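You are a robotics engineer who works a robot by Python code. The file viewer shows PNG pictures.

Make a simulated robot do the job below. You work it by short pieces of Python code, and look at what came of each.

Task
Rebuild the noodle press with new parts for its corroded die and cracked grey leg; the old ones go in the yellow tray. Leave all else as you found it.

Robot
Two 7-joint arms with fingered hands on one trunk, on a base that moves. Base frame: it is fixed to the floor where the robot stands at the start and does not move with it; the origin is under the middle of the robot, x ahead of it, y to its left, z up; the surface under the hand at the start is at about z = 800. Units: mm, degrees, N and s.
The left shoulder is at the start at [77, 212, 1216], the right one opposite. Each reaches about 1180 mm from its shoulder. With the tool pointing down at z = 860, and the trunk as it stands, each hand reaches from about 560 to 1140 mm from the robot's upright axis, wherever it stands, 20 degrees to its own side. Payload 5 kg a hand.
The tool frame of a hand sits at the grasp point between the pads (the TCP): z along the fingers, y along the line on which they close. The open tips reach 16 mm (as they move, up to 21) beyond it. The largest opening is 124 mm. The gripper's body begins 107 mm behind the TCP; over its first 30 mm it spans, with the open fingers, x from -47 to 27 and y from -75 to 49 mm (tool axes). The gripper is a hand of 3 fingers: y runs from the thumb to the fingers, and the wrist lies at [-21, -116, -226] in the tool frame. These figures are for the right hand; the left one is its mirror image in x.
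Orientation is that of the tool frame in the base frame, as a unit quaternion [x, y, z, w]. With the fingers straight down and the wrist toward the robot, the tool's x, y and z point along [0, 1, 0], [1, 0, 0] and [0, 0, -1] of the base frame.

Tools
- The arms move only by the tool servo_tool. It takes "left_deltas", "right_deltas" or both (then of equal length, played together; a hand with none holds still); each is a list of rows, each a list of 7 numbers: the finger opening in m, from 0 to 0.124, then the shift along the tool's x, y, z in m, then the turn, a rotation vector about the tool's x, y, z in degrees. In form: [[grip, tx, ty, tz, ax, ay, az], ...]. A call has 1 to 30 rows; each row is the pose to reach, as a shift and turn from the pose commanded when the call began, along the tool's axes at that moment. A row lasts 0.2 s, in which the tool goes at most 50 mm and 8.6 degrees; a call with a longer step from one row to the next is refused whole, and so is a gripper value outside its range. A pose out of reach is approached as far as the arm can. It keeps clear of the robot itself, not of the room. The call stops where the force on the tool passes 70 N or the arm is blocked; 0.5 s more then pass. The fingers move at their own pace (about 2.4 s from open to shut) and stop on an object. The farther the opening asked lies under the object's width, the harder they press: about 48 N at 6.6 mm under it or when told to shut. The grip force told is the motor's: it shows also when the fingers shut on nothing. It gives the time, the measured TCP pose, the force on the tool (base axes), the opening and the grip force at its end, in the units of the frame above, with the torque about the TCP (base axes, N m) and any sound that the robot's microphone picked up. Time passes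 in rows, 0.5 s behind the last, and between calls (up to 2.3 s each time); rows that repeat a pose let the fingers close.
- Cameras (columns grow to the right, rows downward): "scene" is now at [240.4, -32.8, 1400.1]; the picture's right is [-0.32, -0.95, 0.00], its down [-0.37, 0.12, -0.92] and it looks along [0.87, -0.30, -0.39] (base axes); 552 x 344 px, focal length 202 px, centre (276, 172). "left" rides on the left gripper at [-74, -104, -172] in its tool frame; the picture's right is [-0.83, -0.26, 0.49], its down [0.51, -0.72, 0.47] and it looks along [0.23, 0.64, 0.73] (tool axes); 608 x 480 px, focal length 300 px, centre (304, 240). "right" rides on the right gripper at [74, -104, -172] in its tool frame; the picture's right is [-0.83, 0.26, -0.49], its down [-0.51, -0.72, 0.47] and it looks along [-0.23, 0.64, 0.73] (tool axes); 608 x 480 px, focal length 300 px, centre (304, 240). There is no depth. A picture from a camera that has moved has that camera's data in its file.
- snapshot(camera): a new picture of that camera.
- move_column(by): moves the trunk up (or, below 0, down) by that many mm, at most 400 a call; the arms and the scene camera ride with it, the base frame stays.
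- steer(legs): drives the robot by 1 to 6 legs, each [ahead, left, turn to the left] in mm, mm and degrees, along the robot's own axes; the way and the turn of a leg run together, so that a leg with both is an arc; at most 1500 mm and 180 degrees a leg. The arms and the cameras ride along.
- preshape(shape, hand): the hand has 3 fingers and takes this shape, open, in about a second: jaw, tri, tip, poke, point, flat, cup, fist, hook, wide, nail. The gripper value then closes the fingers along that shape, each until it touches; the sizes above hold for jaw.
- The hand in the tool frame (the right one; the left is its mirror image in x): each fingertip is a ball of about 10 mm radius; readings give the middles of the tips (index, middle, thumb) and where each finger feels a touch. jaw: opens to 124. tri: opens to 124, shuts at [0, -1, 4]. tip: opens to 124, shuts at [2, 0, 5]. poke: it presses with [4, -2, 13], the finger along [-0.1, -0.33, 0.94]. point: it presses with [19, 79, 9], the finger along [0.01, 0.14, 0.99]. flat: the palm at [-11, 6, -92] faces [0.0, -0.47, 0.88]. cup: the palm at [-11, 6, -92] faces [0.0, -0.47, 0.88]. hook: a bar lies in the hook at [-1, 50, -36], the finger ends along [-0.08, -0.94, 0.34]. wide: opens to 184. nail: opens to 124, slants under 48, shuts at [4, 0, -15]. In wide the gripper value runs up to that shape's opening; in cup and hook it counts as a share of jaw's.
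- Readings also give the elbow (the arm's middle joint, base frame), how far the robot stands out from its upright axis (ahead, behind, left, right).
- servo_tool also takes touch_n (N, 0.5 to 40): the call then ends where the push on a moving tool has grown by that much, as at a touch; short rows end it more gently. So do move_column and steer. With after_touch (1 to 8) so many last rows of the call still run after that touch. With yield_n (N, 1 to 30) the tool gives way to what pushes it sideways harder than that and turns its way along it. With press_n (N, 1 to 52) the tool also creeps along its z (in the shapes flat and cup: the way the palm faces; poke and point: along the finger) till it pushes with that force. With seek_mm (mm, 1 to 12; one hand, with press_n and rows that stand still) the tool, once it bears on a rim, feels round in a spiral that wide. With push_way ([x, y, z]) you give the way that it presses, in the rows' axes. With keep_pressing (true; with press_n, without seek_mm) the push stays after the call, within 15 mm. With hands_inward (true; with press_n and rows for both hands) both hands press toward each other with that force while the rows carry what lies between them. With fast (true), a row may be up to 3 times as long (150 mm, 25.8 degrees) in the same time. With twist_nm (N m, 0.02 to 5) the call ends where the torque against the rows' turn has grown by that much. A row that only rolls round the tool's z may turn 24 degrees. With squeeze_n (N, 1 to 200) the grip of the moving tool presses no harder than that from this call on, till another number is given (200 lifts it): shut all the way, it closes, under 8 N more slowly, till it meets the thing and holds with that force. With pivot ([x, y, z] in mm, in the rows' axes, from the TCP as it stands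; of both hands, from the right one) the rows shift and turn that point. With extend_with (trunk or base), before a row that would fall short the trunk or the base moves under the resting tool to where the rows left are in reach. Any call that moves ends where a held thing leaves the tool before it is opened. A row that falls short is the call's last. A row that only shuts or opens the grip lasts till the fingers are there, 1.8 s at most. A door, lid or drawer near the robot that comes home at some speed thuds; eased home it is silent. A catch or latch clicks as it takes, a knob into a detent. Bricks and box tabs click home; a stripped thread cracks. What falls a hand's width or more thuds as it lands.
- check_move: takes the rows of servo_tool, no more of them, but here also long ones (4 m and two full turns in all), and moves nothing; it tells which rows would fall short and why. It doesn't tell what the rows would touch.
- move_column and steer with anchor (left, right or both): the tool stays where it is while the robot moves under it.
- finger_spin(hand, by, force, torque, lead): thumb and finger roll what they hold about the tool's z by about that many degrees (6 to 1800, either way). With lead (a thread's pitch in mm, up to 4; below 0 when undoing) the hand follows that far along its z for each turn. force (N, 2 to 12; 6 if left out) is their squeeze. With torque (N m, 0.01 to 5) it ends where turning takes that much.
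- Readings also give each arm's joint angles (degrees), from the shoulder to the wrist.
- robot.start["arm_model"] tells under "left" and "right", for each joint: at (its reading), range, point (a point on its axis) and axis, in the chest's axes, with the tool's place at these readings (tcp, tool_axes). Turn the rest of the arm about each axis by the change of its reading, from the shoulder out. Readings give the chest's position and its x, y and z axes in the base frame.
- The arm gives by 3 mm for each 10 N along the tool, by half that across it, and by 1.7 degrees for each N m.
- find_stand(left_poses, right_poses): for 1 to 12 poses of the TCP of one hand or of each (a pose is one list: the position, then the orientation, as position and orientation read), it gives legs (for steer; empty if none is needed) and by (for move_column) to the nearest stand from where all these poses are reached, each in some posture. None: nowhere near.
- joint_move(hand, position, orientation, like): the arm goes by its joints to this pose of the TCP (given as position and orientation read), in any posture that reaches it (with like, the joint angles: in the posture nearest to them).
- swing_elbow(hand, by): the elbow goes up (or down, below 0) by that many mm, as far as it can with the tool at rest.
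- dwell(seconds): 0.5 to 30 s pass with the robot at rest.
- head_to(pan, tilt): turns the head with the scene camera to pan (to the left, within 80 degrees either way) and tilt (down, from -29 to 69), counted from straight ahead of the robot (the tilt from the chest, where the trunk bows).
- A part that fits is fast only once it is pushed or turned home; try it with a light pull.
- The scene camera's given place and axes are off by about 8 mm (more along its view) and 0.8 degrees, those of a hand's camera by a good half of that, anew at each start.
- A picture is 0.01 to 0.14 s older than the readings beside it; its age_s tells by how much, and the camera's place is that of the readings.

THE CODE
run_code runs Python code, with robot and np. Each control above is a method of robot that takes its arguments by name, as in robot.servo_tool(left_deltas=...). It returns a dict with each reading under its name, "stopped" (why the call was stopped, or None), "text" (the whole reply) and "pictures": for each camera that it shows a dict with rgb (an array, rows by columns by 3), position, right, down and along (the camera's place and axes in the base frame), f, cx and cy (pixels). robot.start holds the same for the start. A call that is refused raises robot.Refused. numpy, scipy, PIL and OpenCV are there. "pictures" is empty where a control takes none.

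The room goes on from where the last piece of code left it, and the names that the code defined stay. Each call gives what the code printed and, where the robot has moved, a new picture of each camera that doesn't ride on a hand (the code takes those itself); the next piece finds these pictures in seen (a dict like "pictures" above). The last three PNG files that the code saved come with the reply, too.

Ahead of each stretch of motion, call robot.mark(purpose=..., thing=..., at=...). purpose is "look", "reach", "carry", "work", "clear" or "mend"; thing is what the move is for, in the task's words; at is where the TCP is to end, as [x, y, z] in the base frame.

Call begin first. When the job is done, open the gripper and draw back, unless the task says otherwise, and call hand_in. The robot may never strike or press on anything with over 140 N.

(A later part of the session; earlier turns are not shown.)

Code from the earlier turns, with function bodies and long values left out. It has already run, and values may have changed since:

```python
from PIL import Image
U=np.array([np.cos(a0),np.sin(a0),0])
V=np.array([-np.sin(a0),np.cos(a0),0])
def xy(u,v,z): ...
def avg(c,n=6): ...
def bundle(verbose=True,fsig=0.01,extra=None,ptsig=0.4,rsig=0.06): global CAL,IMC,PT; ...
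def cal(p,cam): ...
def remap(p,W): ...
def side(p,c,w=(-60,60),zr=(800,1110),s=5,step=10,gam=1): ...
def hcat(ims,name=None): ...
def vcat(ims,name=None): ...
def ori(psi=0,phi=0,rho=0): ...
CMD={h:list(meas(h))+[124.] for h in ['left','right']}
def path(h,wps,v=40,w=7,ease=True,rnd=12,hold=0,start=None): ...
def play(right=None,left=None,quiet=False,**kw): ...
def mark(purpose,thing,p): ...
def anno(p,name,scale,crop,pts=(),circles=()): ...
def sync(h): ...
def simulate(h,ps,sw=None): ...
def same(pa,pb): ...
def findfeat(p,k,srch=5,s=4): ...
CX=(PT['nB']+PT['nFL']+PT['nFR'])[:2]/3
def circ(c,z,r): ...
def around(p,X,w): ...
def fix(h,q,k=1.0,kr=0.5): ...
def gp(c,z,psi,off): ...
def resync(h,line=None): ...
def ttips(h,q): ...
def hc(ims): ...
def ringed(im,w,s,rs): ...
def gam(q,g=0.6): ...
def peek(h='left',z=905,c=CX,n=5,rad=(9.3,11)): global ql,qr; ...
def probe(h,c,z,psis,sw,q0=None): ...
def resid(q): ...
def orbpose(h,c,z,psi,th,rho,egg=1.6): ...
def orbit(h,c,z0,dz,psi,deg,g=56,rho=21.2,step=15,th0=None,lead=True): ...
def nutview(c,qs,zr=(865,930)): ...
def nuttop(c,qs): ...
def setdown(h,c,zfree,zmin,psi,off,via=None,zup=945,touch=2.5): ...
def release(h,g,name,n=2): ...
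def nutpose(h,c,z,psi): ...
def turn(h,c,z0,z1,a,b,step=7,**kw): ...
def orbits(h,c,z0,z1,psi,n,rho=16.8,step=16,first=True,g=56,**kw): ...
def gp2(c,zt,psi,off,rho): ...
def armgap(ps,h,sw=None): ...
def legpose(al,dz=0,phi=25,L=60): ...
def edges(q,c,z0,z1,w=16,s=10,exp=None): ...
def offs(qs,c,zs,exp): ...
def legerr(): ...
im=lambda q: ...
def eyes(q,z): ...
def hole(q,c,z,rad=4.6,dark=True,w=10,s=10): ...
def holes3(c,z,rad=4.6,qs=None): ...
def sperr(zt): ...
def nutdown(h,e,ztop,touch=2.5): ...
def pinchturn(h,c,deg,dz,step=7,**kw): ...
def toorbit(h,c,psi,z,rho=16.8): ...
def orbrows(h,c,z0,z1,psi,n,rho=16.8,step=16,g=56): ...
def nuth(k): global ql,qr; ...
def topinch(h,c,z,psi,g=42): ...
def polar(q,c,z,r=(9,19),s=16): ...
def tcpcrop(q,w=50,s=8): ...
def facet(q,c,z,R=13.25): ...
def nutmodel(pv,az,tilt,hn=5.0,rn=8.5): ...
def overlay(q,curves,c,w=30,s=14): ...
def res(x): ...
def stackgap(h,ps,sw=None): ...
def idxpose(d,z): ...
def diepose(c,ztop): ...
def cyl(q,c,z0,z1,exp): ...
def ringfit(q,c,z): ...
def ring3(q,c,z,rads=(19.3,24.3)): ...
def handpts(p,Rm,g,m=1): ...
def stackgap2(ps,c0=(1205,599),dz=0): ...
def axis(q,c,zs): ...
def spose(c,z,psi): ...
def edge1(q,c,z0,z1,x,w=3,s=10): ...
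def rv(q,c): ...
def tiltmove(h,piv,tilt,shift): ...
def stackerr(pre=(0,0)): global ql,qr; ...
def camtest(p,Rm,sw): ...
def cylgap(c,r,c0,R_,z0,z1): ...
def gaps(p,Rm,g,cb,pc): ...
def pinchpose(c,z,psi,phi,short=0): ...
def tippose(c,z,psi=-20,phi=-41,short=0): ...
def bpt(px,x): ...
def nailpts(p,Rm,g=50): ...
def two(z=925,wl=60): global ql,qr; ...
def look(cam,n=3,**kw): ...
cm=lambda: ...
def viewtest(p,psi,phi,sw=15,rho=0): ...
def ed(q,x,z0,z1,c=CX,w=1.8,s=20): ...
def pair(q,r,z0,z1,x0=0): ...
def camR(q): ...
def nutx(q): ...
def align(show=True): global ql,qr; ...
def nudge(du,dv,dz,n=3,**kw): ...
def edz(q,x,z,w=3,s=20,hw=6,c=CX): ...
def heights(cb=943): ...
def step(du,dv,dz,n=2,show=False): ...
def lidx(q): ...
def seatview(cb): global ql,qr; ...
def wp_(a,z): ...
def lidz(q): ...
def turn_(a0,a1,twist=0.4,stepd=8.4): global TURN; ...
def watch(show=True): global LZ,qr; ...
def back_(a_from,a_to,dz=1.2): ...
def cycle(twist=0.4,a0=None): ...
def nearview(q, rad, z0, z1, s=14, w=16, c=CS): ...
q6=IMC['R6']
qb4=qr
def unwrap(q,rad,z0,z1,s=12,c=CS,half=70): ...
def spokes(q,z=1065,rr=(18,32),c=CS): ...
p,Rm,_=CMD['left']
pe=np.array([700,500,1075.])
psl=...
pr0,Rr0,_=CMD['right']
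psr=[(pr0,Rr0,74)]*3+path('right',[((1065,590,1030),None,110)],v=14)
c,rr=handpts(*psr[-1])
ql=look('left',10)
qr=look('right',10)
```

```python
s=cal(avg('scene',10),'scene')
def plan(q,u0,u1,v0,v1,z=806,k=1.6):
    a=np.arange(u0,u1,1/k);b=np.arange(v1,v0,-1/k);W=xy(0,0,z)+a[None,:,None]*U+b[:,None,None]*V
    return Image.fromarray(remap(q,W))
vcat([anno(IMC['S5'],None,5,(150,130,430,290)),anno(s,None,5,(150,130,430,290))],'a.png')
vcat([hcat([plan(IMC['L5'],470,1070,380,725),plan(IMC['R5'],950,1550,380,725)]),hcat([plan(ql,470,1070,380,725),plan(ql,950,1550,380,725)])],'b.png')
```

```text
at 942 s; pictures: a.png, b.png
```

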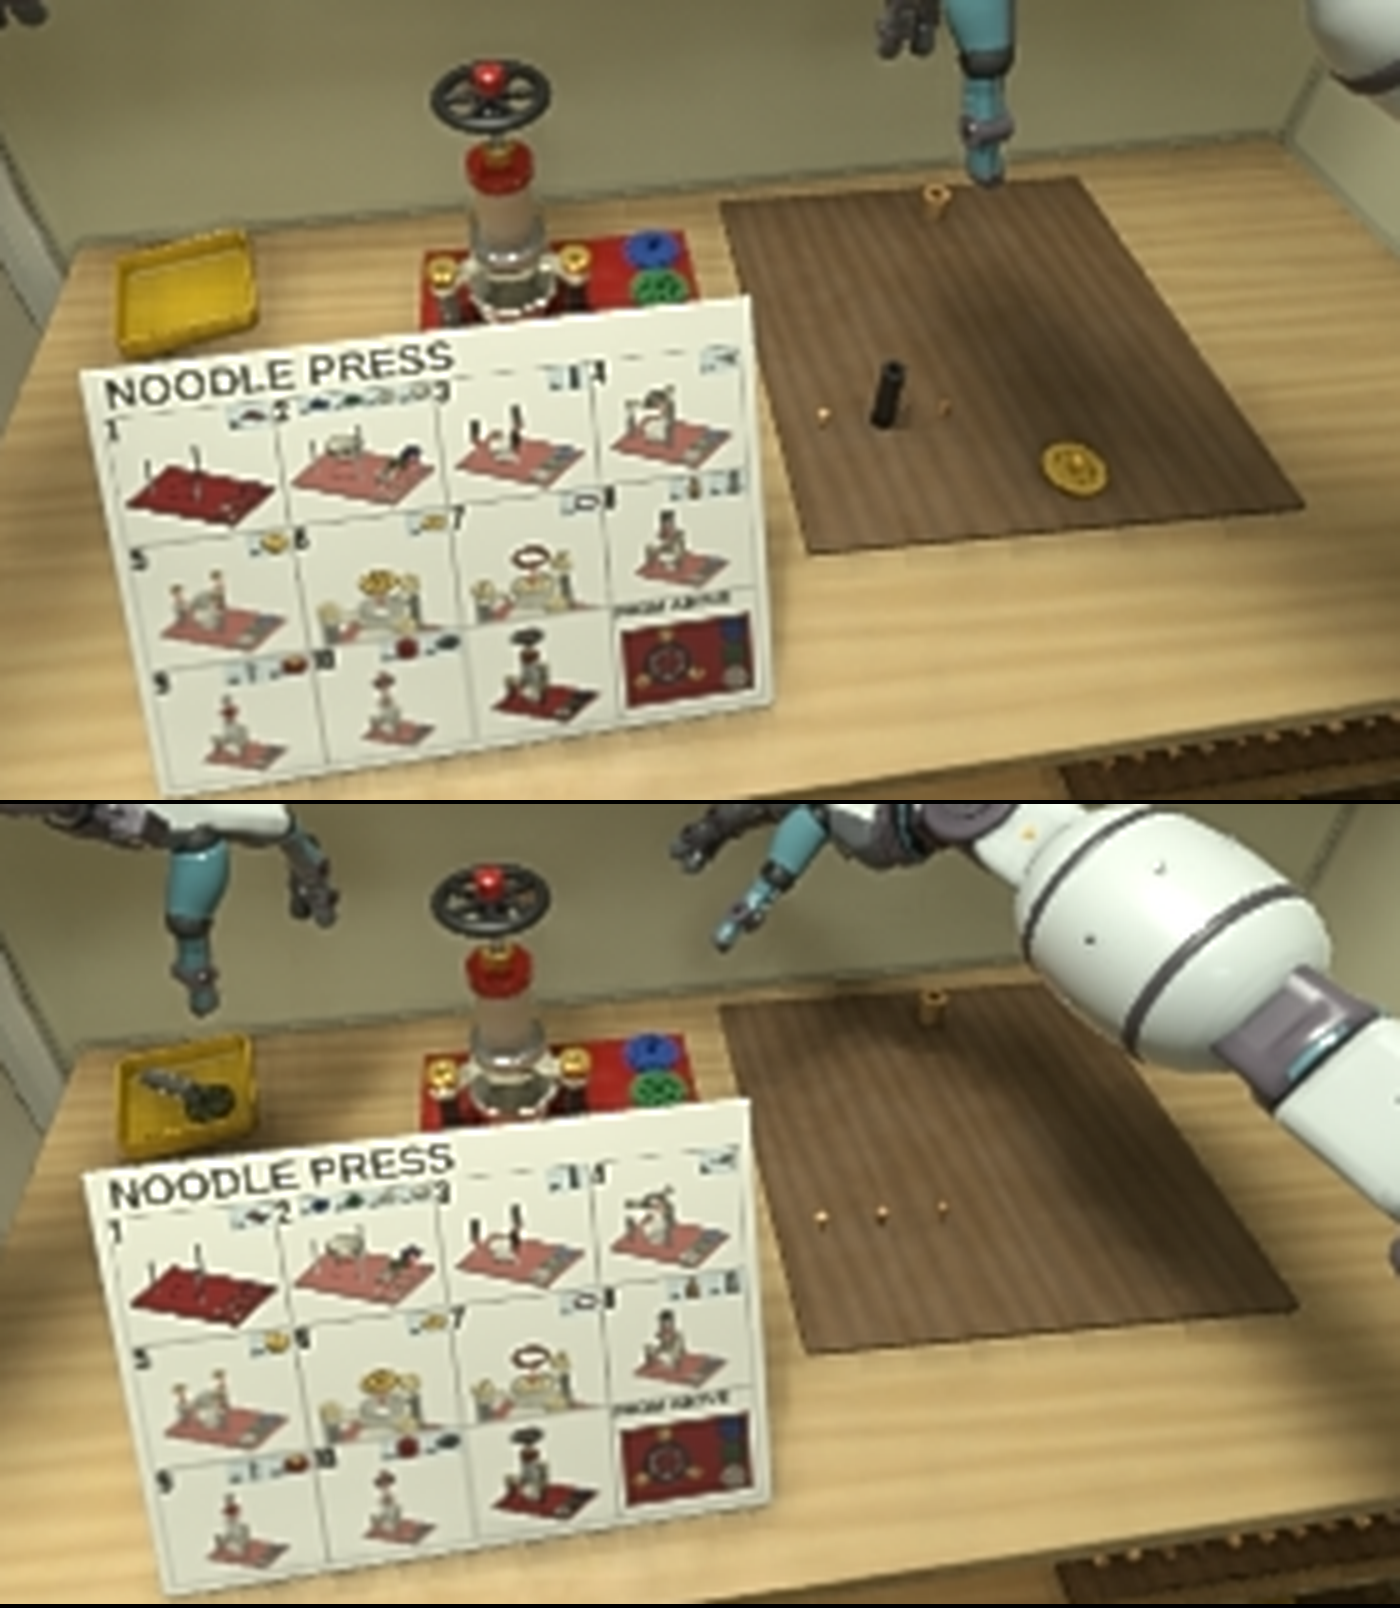

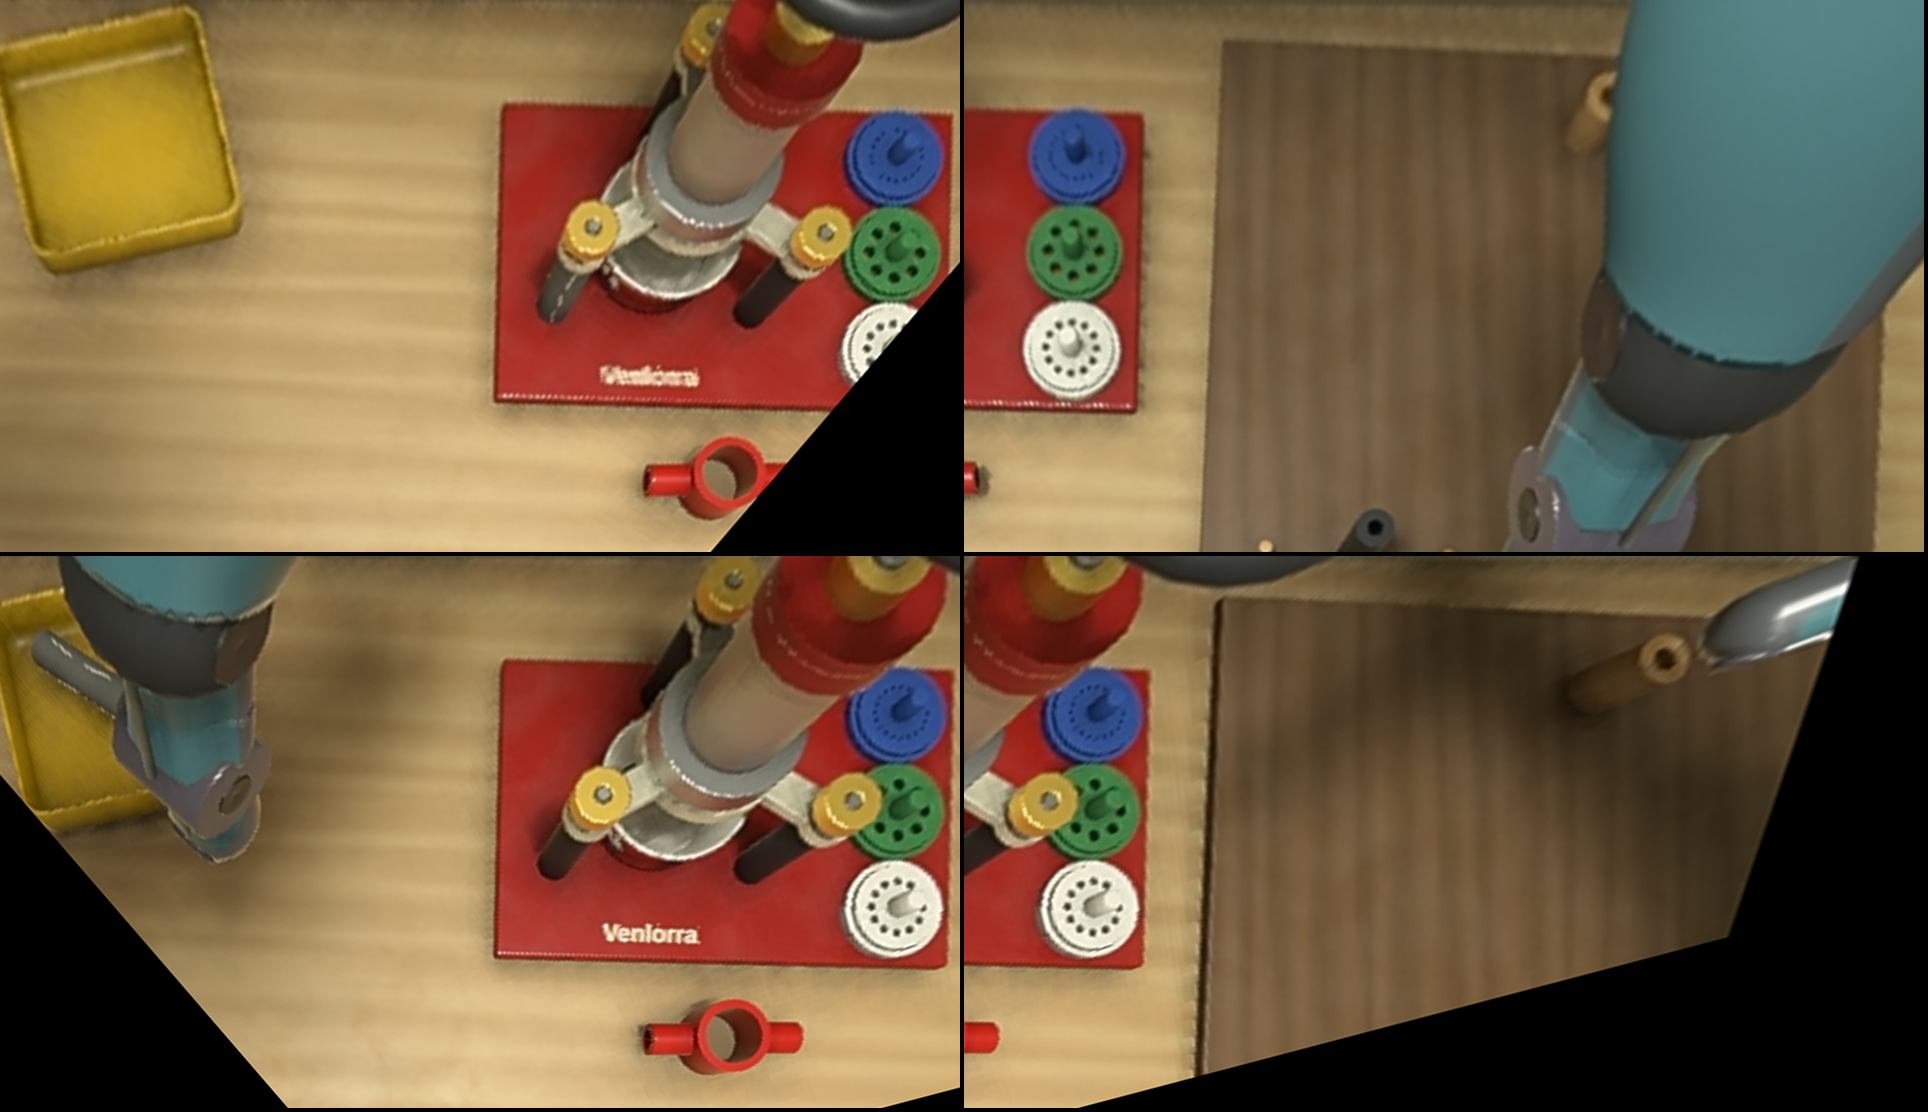

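Request:
hand_in()

```text
Handed in.
```

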